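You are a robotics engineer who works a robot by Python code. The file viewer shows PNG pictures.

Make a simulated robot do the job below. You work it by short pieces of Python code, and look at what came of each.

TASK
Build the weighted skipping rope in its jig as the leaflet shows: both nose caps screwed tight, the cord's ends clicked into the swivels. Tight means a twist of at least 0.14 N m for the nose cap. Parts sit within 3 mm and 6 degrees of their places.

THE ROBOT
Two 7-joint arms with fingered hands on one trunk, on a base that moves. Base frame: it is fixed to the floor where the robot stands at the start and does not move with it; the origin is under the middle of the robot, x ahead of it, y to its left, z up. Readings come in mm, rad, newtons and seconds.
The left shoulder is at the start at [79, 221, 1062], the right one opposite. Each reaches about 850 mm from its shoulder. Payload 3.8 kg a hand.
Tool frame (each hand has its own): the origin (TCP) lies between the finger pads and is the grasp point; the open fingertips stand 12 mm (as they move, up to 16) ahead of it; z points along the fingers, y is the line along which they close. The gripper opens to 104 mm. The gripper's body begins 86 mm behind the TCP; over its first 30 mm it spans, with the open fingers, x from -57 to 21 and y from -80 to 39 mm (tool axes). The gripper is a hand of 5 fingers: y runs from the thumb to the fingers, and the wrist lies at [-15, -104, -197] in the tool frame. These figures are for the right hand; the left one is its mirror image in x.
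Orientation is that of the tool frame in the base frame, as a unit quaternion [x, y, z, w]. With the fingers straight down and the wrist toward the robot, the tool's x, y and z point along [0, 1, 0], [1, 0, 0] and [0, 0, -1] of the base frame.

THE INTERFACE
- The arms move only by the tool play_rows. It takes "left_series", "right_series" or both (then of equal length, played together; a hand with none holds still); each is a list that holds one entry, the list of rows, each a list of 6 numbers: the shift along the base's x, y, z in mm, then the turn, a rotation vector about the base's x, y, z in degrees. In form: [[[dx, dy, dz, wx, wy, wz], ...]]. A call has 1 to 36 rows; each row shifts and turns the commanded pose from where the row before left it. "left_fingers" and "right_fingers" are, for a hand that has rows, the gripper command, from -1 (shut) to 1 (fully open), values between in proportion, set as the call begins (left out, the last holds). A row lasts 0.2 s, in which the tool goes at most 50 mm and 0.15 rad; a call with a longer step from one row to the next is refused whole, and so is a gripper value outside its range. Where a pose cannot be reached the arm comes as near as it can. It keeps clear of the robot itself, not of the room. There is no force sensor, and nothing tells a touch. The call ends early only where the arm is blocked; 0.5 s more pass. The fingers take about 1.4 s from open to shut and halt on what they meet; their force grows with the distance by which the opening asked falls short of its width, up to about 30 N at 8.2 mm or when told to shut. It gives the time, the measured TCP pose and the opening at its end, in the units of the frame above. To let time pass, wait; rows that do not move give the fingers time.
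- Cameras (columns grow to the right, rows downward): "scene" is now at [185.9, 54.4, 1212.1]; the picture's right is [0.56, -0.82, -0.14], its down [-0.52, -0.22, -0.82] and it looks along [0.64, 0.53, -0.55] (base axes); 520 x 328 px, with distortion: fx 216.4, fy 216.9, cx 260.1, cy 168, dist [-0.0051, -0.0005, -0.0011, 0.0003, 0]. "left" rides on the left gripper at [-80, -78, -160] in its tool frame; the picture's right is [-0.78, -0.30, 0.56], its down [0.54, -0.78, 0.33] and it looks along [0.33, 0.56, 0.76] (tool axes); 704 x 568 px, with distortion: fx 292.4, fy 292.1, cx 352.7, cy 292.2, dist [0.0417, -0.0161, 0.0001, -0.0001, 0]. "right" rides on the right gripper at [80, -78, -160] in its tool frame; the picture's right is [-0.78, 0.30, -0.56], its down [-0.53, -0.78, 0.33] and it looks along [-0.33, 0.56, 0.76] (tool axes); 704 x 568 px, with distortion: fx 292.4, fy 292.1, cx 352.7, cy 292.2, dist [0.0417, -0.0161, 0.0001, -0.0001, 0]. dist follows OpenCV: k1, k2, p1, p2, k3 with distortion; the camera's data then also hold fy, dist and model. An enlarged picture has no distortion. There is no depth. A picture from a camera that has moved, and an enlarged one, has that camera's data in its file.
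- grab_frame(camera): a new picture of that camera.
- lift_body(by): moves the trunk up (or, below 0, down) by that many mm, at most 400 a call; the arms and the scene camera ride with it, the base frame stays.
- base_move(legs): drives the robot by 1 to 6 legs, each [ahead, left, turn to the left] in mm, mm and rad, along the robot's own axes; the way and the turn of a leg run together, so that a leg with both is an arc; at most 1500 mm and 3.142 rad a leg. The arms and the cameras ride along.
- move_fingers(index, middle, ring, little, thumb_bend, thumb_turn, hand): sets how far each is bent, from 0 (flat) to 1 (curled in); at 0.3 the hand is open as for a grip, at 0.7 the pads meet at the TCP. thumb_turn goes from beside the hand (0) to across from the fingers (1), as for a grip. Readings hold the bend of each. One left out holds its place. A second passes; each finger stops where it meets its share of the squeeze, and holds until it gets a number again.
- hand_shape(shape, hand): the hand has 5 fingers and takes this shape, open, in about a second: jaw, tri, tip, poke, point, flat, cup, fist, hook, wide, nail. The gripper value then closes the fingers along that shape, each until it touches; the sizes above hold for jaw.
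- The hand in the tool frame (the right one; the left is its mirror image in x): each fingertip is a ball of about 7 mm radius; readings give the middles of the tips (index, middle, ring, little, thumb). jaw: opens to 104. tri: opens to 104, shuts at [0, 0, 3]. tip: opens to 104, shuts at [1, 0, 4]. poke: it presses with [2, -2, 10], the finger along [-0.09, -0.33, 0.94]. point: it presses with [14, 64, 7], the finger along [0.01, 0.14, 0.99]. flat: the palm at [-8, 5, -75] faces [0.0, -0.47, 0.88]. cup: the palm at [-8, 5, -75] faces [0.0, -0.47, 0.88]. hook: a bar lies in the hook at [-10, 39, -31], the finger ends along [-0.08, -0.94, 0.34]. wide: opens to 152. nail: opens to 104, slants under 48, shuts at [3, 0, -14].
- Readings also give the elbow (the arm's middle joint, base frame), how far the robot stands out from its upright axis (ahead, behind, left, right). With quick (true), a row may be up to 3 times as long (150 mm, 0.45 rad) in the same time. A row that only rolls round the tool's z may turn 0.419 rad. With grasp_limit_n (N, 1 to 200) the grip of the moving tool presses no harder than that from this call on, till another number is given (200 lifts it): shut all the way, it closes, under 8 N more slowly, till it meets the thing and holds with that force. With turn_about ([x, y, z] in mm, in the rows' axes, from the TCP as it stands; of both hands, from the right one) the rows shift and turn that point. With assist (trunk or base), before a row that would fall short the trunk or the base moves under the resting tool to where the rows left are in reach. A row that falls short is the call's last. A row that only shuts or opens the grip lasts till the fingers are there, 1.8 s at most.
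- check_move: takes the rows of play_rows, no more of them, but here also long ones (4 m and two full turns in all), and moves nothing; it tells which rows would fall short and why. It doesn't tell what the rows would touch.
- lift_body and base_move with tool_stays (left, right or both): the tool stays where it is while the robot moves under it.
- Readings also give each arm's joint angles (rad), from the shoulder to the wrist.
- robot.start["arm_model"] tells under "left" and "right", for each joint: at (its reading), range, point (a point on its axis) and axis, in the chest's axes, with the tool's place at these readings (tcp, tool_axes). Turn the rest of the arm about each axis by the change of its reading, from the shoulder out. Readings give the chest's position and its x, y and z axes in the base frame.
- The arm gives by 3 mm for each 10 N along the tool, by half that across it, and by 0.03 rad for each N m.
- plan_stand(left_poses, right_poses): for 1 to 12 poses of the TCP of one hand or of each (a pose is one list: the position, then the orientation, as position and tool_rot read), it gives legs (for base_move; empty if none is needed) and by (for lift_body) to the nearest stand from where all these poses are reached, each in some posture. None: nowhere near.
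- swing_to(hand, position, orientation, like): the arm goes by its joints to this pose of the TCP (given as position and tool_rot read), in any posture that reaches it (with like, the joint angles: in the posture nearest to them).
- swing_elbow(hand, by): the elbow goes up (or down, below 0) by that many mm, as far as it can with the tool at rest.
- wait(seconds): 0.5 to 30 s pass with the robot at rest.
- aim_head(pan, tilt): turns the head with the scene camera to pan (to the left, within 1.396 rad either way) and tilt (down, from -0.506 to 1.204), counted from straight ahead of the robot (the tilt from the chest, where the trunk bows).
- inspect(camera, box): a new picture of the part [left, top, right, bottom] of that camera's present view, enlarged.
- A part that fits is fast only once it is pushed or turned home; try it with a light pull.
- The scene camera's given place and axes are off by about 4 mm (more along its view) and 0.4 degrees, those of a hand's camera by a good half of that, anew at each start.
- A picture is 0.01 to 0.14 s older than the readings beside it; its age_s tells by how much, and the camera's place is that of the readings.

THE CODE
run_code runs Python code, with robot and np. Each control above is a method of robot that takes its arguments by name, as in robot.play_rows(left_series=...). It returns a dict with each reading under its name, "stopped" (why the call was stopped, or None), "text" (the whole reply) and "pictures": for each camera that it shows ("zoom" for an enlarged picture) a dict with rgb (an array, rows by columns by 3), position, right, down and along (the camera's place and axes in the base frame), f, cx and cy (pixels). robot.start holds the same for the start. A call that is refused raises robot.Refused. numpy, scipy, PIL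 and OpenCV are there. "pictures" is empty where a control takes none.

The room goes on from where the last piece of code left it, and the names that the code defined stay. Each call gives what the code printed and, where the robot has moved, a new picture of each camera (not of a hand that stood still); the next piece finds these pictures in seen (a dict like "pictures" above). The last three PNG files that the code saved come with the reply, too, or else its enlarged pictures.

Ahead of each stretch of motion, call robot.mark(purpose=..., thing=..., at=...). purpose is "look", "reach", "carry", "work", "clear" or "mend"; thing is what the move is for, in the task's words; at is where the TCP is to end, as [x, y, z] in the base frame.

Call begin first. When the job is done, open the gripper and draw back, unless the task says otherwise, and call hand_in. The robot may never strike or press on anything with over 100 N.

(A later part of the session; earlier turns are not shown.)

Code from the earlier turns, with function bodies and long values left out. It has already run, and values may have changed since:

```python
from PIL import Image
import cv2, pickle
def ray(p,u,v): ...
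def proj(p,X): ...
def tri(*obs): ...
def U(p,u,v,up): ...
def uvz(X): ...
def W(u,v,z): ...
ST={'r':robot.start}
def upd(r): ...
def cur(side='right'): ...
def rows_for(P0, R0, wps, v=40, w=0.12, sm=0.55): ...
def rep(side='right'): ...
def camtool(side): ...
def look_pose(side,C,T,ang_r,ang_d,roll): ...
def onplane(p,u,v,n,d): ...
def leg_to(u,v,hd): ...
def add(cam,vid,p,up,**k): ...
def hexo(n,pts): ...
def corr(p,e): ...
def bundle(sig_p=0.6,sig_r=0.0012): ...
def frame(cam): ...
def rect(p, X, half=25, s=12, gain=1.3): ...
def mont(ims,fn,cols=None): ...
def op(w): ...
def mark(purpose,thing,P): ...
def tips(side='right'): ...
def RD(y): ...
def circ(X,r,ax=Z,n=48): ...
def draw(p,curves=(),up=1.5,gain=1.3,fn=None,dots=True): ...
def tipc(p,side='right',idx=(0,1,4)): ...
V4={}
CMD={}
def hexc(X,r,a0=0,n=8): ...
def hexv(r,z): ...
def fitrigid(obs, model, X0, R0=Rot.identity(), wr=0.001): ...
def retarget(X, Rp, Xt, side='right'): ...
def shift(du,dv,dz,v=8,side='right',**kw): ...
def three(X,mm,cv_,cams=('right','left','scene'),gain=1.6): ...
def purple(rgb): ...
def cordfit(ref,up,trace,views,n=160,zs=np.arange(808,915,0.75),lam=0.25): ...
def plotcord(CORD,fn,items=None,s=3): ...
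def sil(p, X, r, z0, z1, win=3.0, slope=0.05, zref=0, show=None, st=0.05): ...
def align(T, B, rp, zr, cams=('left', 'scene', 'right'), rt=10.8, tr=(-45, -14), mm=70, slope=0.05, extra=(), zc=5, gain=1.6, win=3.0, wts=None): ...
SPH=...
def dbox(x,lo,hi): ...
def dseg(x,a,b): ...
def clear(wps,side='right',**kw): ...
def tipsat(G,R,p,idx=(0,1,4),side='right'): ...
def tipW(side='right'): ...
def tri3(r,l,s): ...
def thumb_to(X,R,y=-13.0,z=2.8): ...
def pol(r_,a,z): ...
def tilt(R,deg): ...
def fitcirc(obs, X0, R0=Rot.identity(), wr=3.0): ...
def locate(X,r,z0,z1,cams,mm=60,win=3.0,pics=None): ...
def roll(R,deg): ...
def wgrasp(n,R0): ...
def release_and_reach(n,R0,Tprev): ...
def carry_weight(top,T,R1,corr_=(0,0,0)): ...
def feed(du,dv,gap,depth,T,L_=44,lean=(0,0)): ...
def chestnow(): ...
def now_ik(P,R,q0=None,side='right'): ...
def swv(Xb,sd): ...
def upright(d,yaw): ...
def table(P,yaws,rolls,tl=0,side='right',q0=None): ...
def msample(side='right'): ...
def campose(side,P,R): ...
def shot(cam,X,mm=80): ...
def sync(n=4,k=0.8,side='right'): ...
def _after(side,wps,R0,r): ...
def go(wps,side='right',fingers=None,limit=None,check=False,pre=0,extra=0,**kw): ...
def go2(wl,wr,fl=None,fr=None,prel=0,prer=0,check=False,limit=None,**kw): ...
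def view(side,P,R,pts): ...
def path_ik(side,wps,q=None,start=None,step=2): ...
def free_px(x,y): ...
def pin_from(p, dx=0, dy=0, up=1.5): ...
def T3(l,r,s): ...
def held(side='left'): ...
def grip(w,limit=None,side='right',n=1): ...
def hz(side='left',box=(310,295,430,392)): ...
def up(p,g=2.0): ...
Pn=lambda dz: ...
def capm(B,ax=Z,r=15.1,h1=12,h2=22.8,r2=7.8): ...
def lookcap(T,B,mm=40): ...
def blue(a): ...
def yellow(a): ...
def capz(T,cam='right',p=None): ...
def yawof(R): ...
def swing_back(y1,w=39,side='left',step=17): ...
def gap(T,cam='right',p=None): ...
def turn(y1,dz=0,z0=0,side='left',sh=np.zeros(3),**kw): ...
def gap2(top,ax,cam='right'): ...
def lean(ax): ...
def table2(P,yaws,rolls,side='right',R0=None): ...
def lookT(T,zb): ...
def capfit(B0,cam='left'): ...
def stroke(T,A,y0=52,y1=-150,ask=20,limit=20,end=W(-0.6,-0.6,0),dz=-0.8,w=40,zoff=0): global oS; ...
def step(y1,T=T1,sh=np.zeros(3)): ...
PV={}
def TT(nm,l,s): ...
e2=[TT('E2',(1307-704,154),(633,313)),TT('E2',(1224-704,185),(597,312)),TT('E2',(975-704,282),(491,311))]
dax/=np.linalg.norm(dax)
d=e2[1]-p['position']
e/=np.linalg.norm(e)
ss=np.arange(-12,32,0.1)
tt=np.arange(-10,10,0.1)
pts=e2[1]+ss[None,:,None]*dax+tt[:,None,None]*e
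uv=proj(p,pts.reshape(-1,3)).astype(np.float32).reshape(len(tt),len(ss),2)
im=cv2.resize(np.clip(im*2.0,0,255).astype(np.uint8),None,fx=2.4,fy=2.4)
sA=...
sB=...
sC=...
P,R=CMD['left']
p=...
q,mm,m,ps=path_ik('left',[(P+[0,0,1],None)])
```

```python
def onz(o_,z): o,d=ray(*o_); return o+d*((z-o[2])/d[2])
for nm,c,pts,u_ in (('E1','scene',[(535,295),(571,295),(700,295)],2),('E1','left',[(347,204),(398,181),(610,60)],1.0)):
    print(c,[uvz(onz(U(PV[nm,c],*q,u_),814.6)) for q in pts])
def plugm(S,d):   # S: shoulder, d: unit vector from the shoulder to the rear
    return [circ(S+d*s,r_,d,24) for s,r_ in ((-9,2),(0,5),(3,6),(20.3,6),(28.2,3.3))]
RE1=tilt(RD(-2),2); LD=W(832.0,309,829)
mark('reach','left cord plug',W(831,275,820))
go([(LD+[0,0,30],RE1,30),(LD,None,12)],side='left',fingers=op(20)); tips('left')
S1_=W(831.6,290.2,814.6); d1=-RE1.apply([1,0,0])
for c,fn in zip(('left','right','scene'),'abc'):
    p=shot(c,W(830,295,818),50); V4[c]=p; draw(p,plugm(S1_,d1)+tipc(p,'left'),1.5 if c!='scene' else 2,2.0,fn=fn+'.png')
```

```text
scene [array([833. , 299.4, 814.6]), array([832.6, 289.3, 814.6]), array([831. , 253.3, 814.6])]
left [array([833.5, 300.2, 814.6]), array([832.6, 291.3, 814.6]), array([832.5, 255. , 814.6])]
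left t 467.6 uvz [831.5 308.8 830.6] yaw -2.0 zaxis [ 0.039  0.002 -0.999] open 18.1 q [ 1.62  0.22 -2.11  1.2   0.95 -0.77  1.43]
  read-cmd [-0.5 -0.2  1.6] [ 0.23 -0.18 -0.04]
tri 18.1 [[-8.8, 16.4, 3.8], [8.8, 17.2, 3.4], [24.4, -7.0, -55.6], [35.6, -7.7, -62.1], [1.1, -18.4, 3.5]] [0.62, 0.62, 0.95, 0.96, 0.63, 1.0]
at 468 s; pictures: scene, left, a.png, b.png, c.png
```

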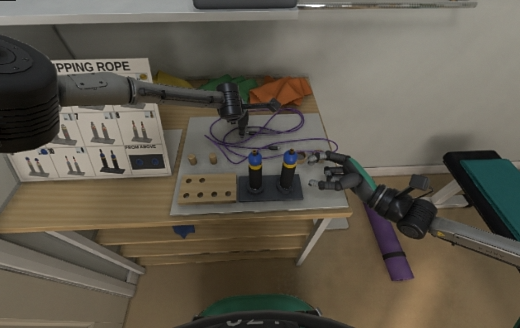

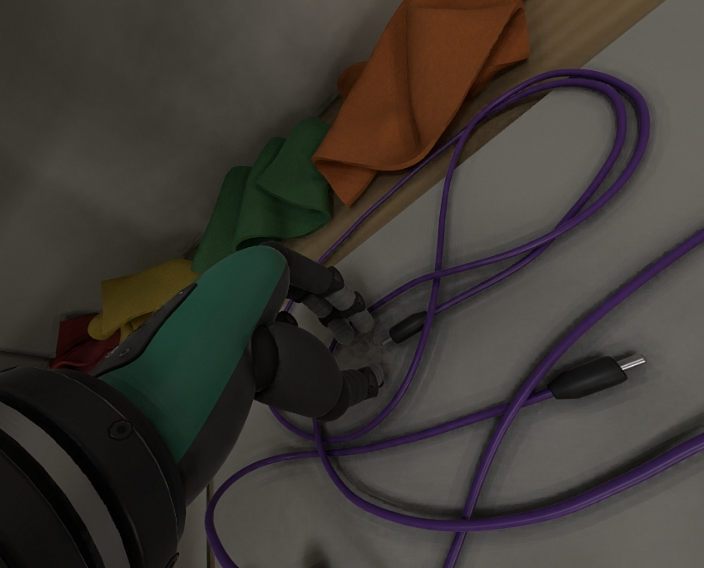

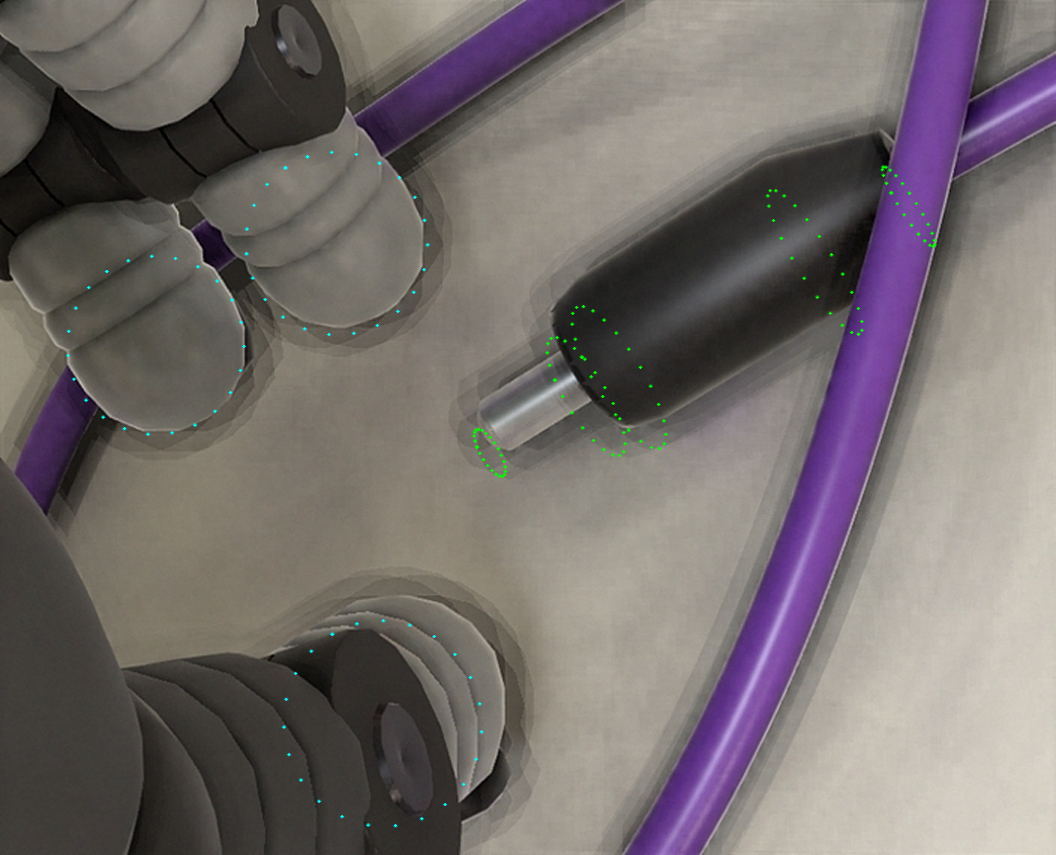

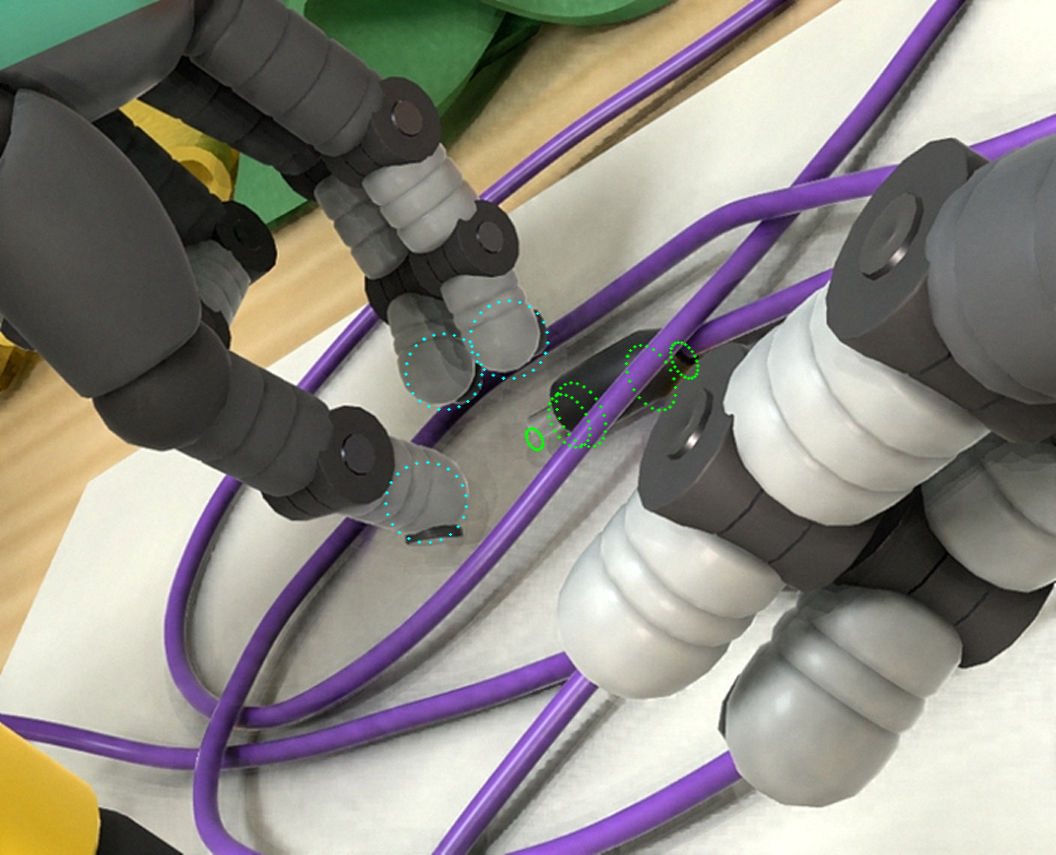

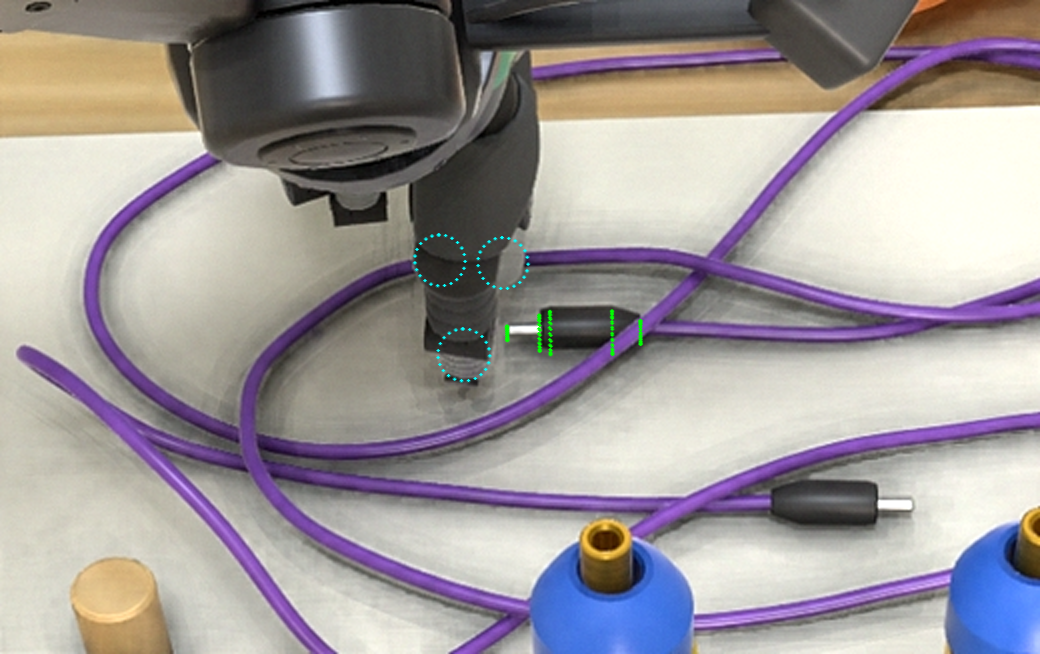

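```python
G1=W(832.7,275.3,820.2)
go([(W(833.7,305,820.8),None,6),(G1,None,7)],side='left'); tips('left')
S1_=W(833.7,290.3,814.8)
for c,fn in zip(('left','right','scene'),'abc'):
    p=shot(c,W(830,275,818),50); V4[c]=p; draw(p,plugm(S1_,d1)+tipc(p,'left'),1.5 if c!='scene' else 2,2.0,fn=fn+'.png')
```

```text
left t 469.6 uvz [832.  275.5 822.1] yaw -2.0 zaxis [ 0.039  0.002 -0.999] open 21.7 q [ 1.55  0.13 -2.03  1.1   0.92 -0.82  1.39]
  read-cmd [-0.7  0.2  1.9] [ 0.23 -0.17  0.04]
tri 21.7 [[-8.8, 16.4, 3.8], [8.8, 17.2, 3.4], [24.4, -7.0, -55.6], [35.6, -7.7, -62.1], [1.0, -18.0, 2.8]] [0.62, 0.62, 0.95, 0.96, 0.61, 1.0]
at 470 s; pictures: scene, left, a.png, b.png, c.png
```

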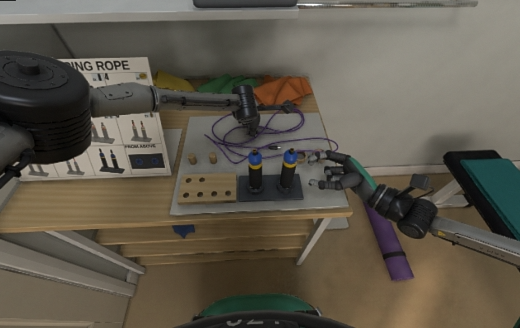

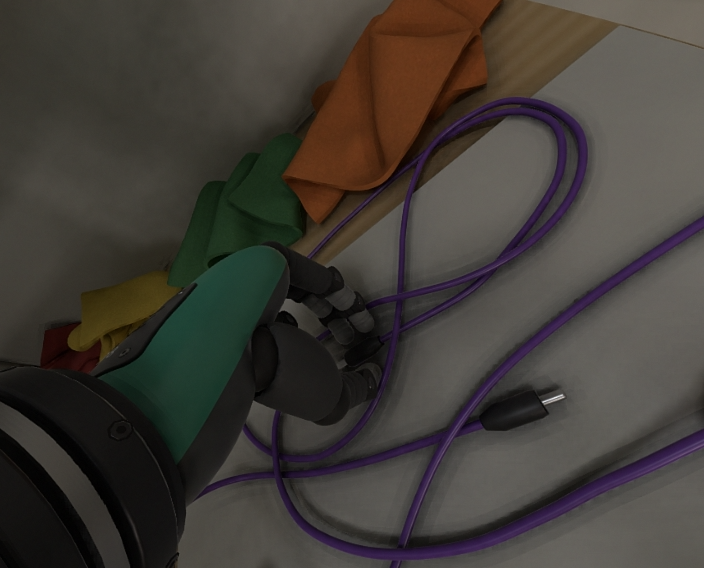

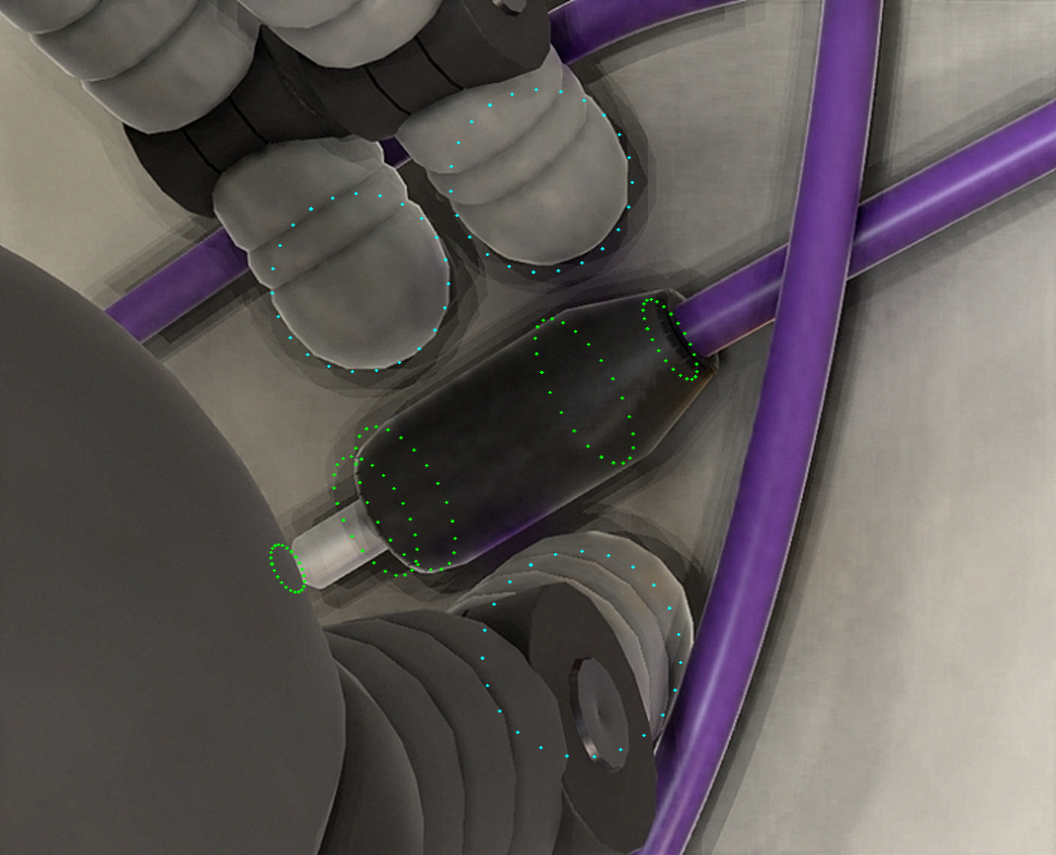

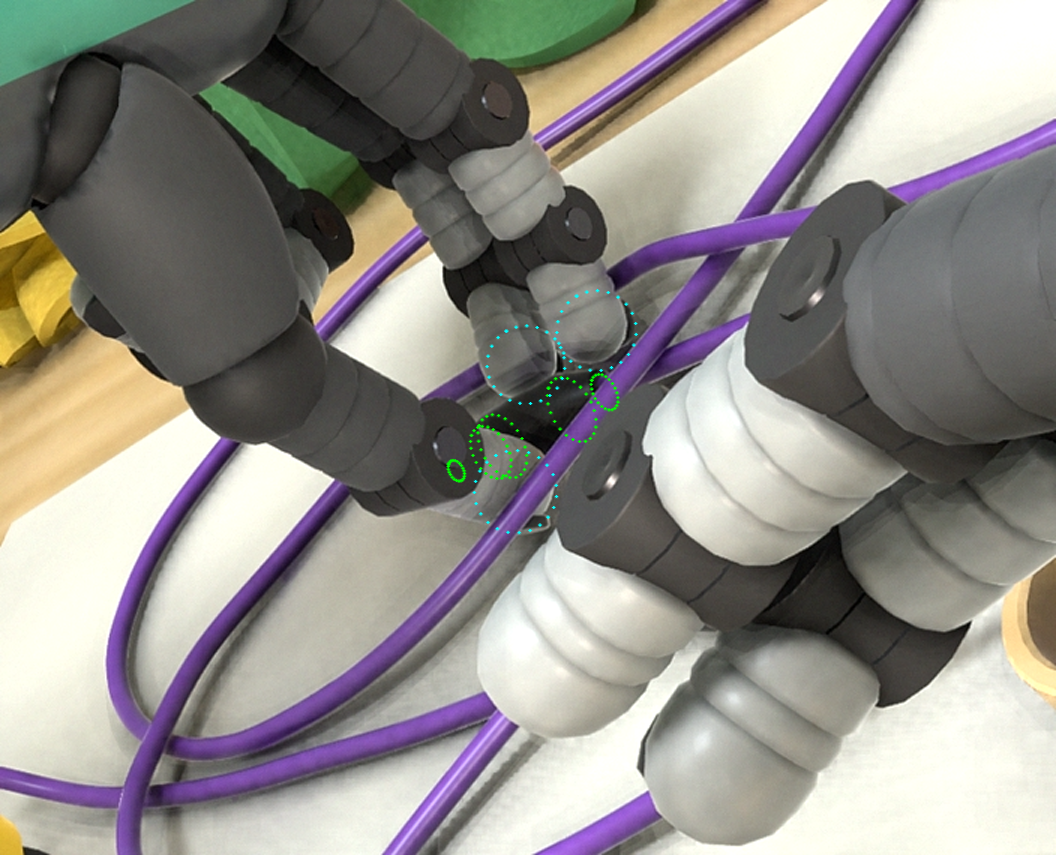

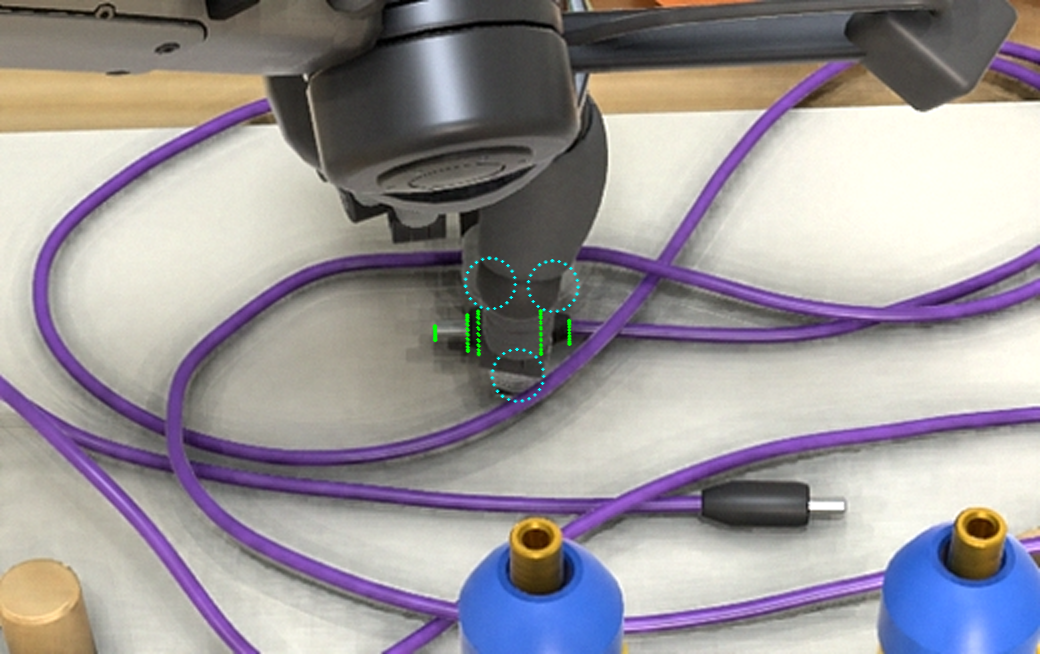

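```python
G1=G1+W(0.2,-1.0,-2.0)
go([(G1,None,2)],side='left'); grip(5,limit=7,side='left')
for c,fn in zip(('left','right','scene'),'abc'):
    p=shot(c,W(830,275,818),50); V4[c]=p; draw(p,plugm(S1_+W(0,-1.3,-1.3),d1)+tipc(p,'left'),1.5 if c!='scene' else 2,2.0,fn=fn+'.png')
```

```text
left t 470.7 uvz [832.2 275.2 822.3] yaw -2.0 zaxis [ 0.039  0.002 -0.999] open 19.0 q [ 1.55  0.13 -2.03  1.09  0.92 -0.82  1.39]
  read-cmd [-0.7  0.9  4.1] [ 0.23 -0.18 -0.04]
left t 471.4 uvz [830.5 274.5 822.5] yaw -2.0 zaxis [ 0.037  0.001 -0.999] open 8.7 q [ 1.55  0.13 -2.03  1.09  0.93 -0.82  1.39]
tri 8.7 [[-8.6, 11.5, 3.9], [8.8, 12.1, 3.9], [24.4, -7.0, -55.6], [35.6, -7.7, -62.1], [0.2, -13.2, 2.8]] [0.66, 0.66, 0.95, 0.96, 0.66, 1.0]
at 471 s; pictures: scene, left, a.png, b.png, c.png
```

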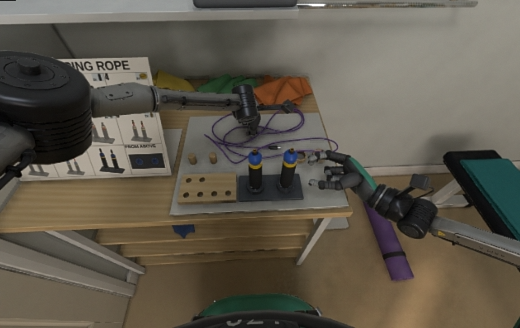

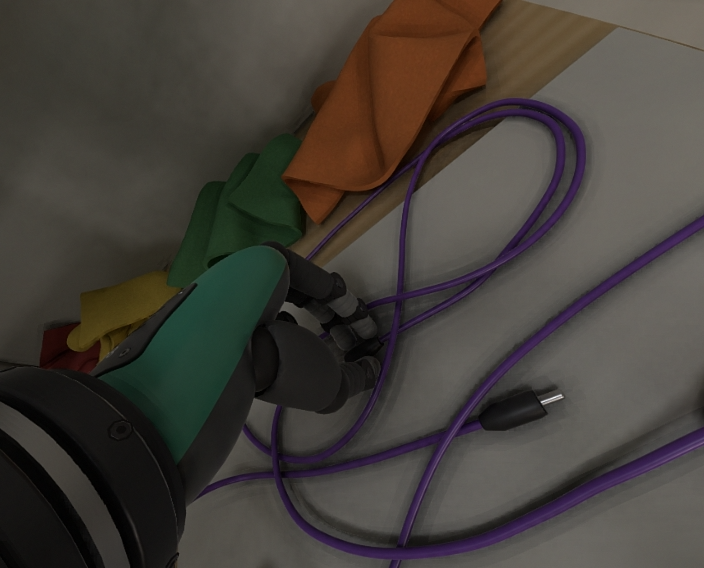

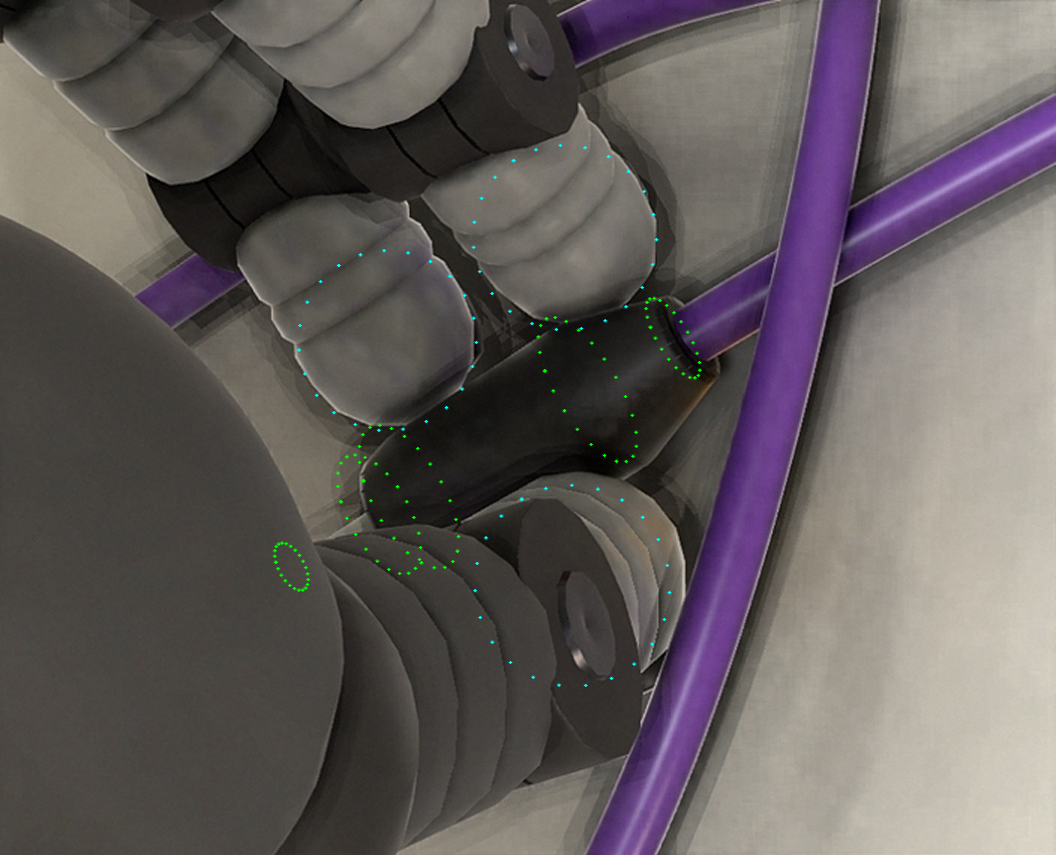

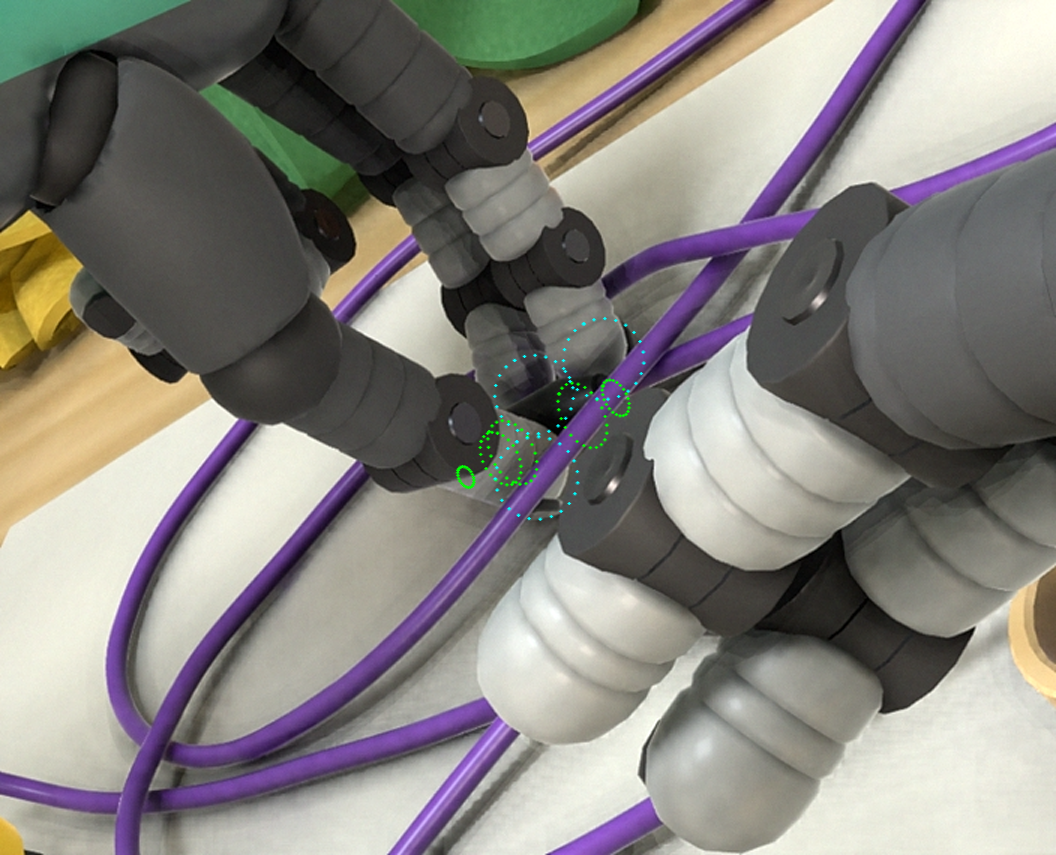

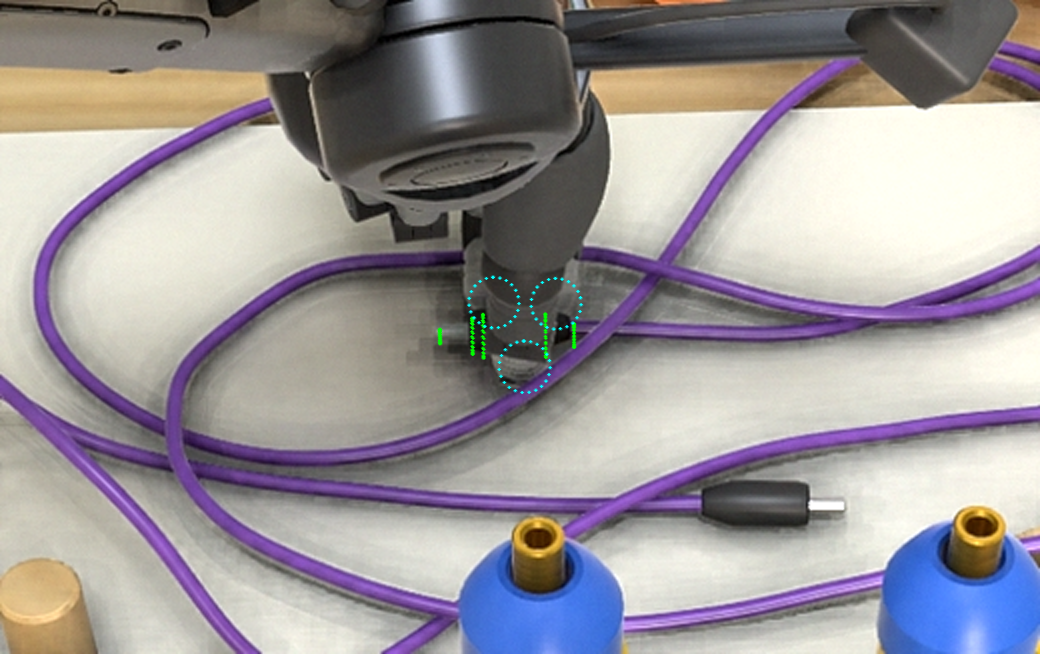

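```python
P,R=CMD['left']; WL=W(838,345,840)
mark('carry','left cord plug',W(640,360,1010))
go([(P+W(0,3,9),None,5),(P+W(1.5,45,12),None,14),(WL,None,16)],side='left'); tips('left')
P,R=CMD['left']; oP=np.array([13.3,-0.3,5.5]); dP=np.array([-1.,0,0])
for c,fn in zip(('left','right'),'ab'):
    p=shot(c,P+R.apply([0,0,5]),40); V4[c]=p; draw(p,plugm(P+R.apply(oP),R.apply(dP))+tipc(p,'left'),1.5,2.0,fn=fn+'.png')
p=shot('scene',W(790,280,815),200); draw(p,[],2,1.4,fn='c.png'); print()
```

```text
left t 473.5 uvz [836.2 346.  840.7] yaw -2.0 zaxis [ 0.039  0.002 -0.999] open 8.7 q [ 1.61  0.34 -2.04  1.26  0.92 -0.78  1.35]
  read-cmd [-1.8  1.   0.7] [ 0.23 -0.18 -0.04]
tri 8.7 [[-8.6, 11.5, 3.9], [7.9, 10.7, 3.4], [25.5, -3.8, -65.3], [37.1, -4.6, -70.7], [-0.3, -11.1, 2.7]] [0.67, 0.68, 1.0, 1.0, 0.67, 1.0]
at 474 s; pictures: scene, left, a.png, b.png, c.png
```

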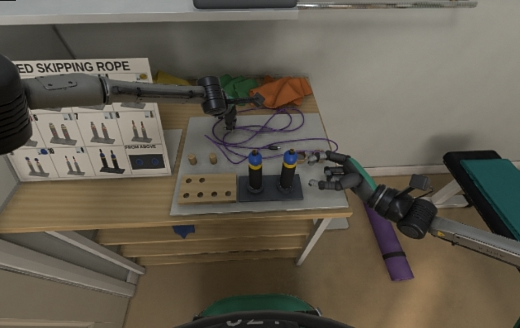

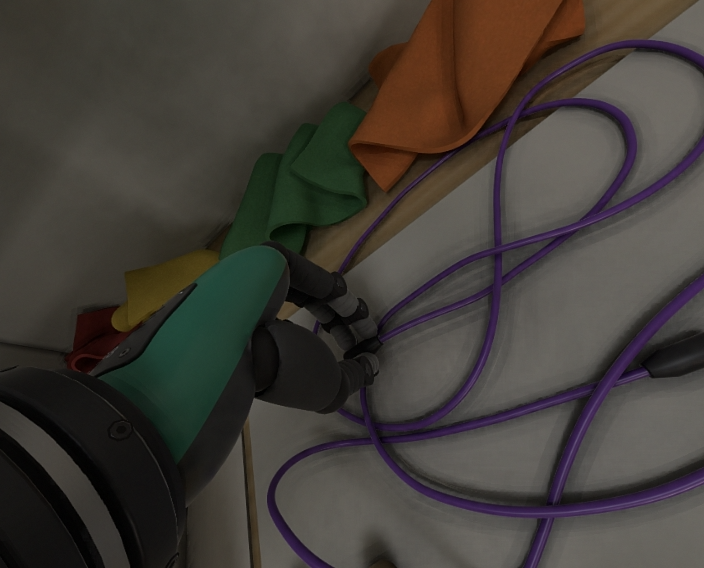

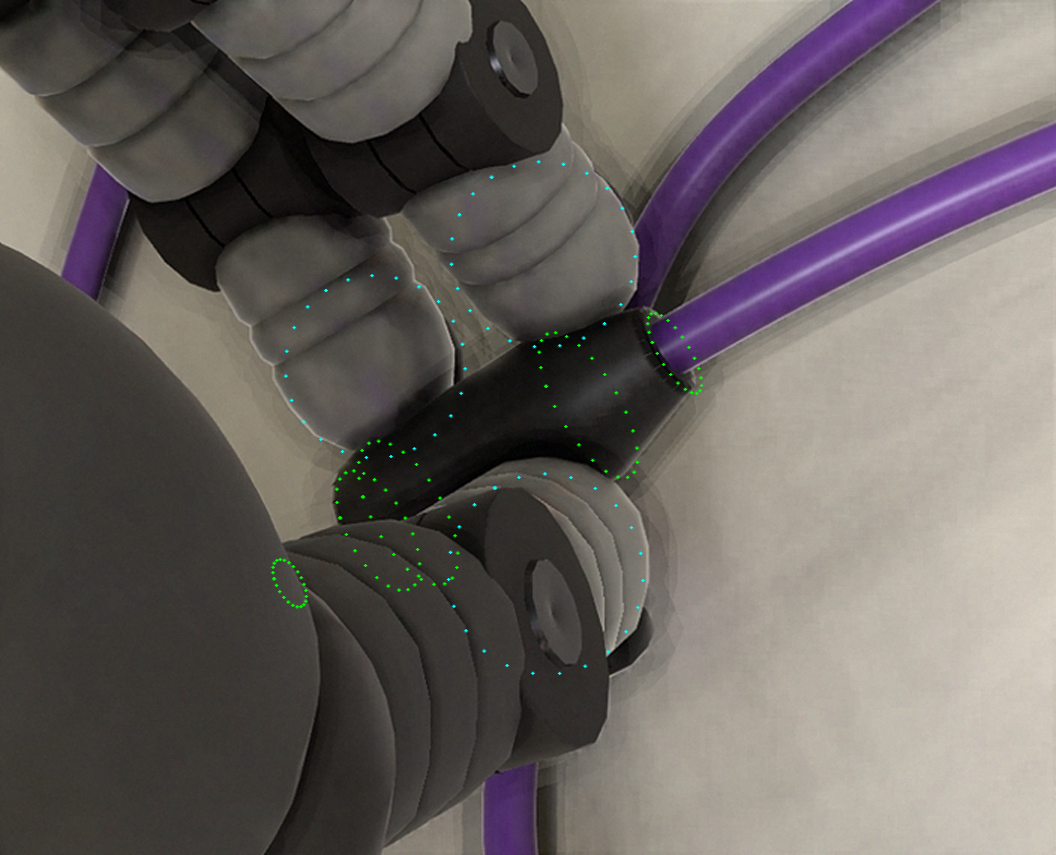

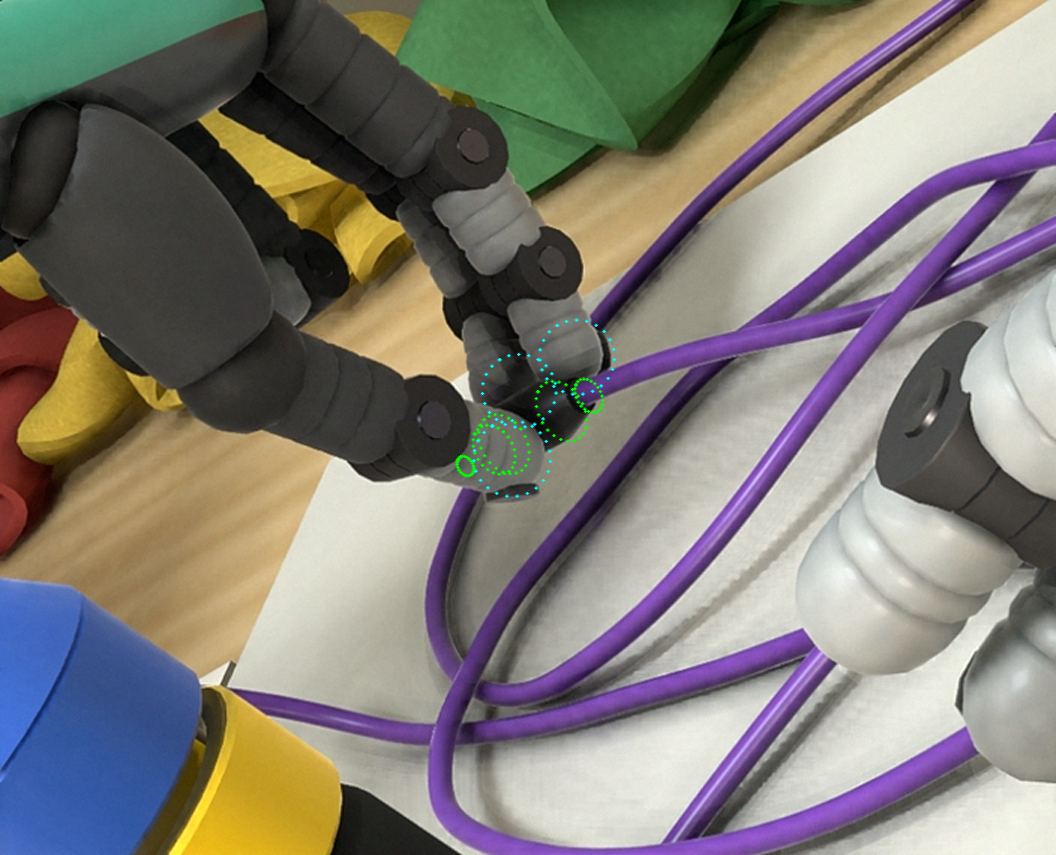

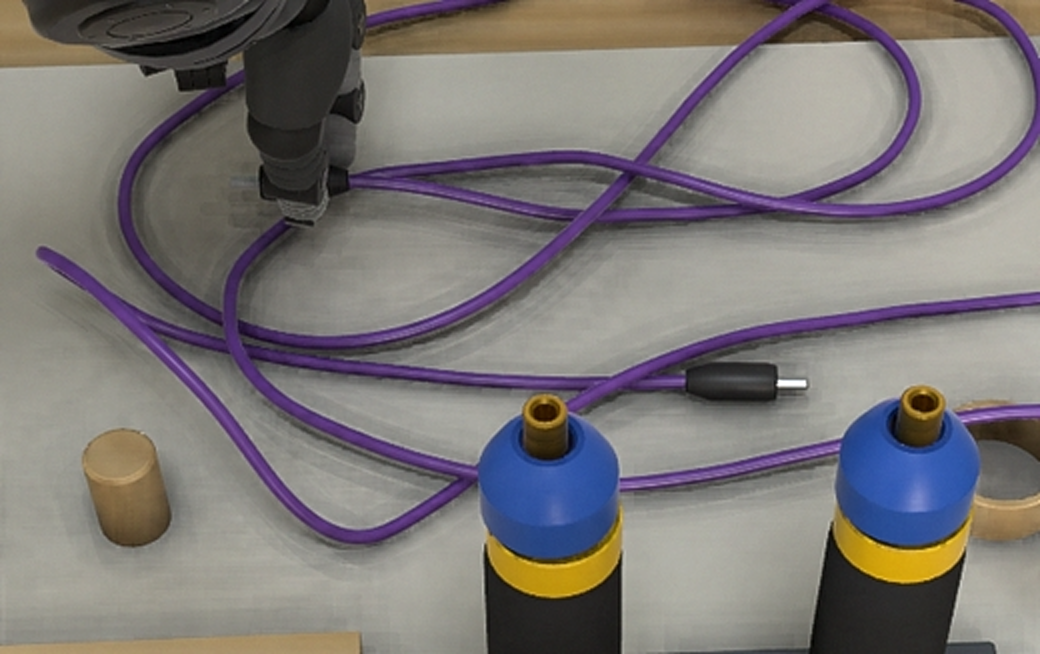

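```python
for nm,c,pts,u_ in (('E2','scene',[(633,313),(597,312),(491,311)],2),('E2','left',[(1307-704,154),(1224-704,185),(975-704,282)],1.0)):
    print(c,[uvz(onz(U(PV[nm,c],*q,u_),814.6)) for q in pts])
WL2=W(845,428,885); wl=[(W(842,390,862),tilt(RD(6),2),20),(WL2,tilt(RD(14),2),20)]
clear(wl,side='left')
RE2=tilt(RD(-3),2); HR=W(760,183,868)
wr=[(W(640,100,955),roll(RD(-8),58)),(W(715,125,960),roll(RD(-5),25)),(W(757,172,915),RE2),(HR,RE2,20)]
clear(wr,side='right'); q,mm,m,ps=path_ik('right',wr+[(W(765,217,820),RE2)]); print(q.round(2),mm,m,ps)
go2(wl,wr,check=True)
```

```text
scene [array([762.6, 192.7, 814.6]), array([763.4, 202.1, 814.6]), array([765. , 229.9, 814.6])]
left [array([763.6, 194.4, 814.6]), array([764.3, 203.1, 814.6]), array([766. , 231.5, 814.6])]
clearance {'shelf': 87, 'tray': 106, 'leaflet': 36, 'handles': 74, 'other': 137, 'mat': 56}
clearance {'shelf': 125, 'tray': 150, 'leaflet': 241, 'handles': 11, 'other': 14, 'mat': 39}
[ 1.48  0.49 -1.9   1.57 -2.5   1.02 -1.6 ] 0.3447651882523295 0.36604267000835566 [array([ 236. ,  135. , 1205.6]), array([ 235.4,   66. , 1205.6]), array([ 310.9,   23.8, 1191.8]), array([ 498.8,  -50. , 1148.2]), array([ 565.4,   22.8, 1102. ]), array([ 653. ,  207.9, 1013.5]), array([687.6, 206.1, 970.8])]
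16 rows: every row is in reach
at 474 s; pictures: scene
```

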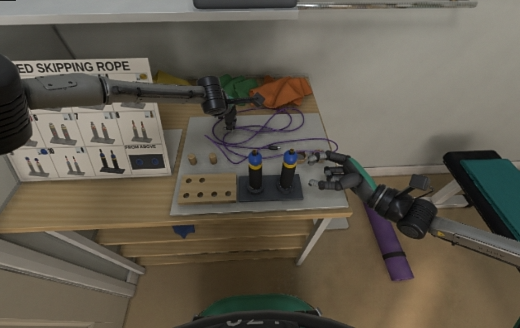

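```python
RE2=tilt(RD(-3.5),0.5); HR=W(759.5,183,850)
wr=[(W(640,100,955),roll(RD(-8),58)),(W(715,125,960),roll(RD(-5),25)),(W(758,172,912),RE2),(HR,RE2,20)]
mark('reach','right cord plug',W(765,217,821))
go2(wl,wr,fr=op(19)); tips('left'); tips('right')
S2_=W(763.9,202.5,814.6); d2=RE2.apply([1,0,0])
for c,fn in zip(('right','left'),'ab'):
    p=shot(c,W(768,205,822),60); V4[c]=p; draw(p,plugm(S2_,d2)+tipc(p,'right'),1.5,2.0,fn=fn+'.png')
p=shot('scene',W(700,200,900),150); draw(p,plugm(S2_,d2),2,1.6,fn='c.png'); print()
```

```text
left t 478.4 uvz [845.  428.7 885. ] yaw 13.9 zaxis [ 0.038  0.007 -0.999] open 7.0 q [ 1.71  0.5  -2.03  1.37  0.96 -0.95  1.48]
  read-cmd [-0.   0.7  0. ] [-0.   -0.25 -0.09]
right t 478.4 uvz [759.7 183.3 849.8] yaw -3.5 zaxis [ 0.008  0.003 -1.   ] open 16.5 q [ 1.33  0.65 -1.62  1.67 -2.51  1.12 -1.8 ]
  read-cmd [ 0.2  0.3 -0.2] [ 0.19  0.11 -0.01]
tri 7.0 [[-9.4, 9.9, 3.9], [9.1, 11.6, 3.1], [25.5, -3.8, -65.3], [37.1, -4.6, -70.7], [-0.6, -12.3, 3.0]] [0.67, 0.68, 1.0, 1.0, 0.67, 1.0]
tri 16.5 [[8.6, 15.8, 4.0], [-9.6, 16.7, 3.7], [-24.7, -6.9, -55.1], [-36.3, -7.9, -61.8], [-0.4, -16.7, 2.9]] [0.62, 0.63, 0.95, 0.96, 0.64, 1.0]
at 478 s; pictures: scene, right, left, a.png, b.png, c.png
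```

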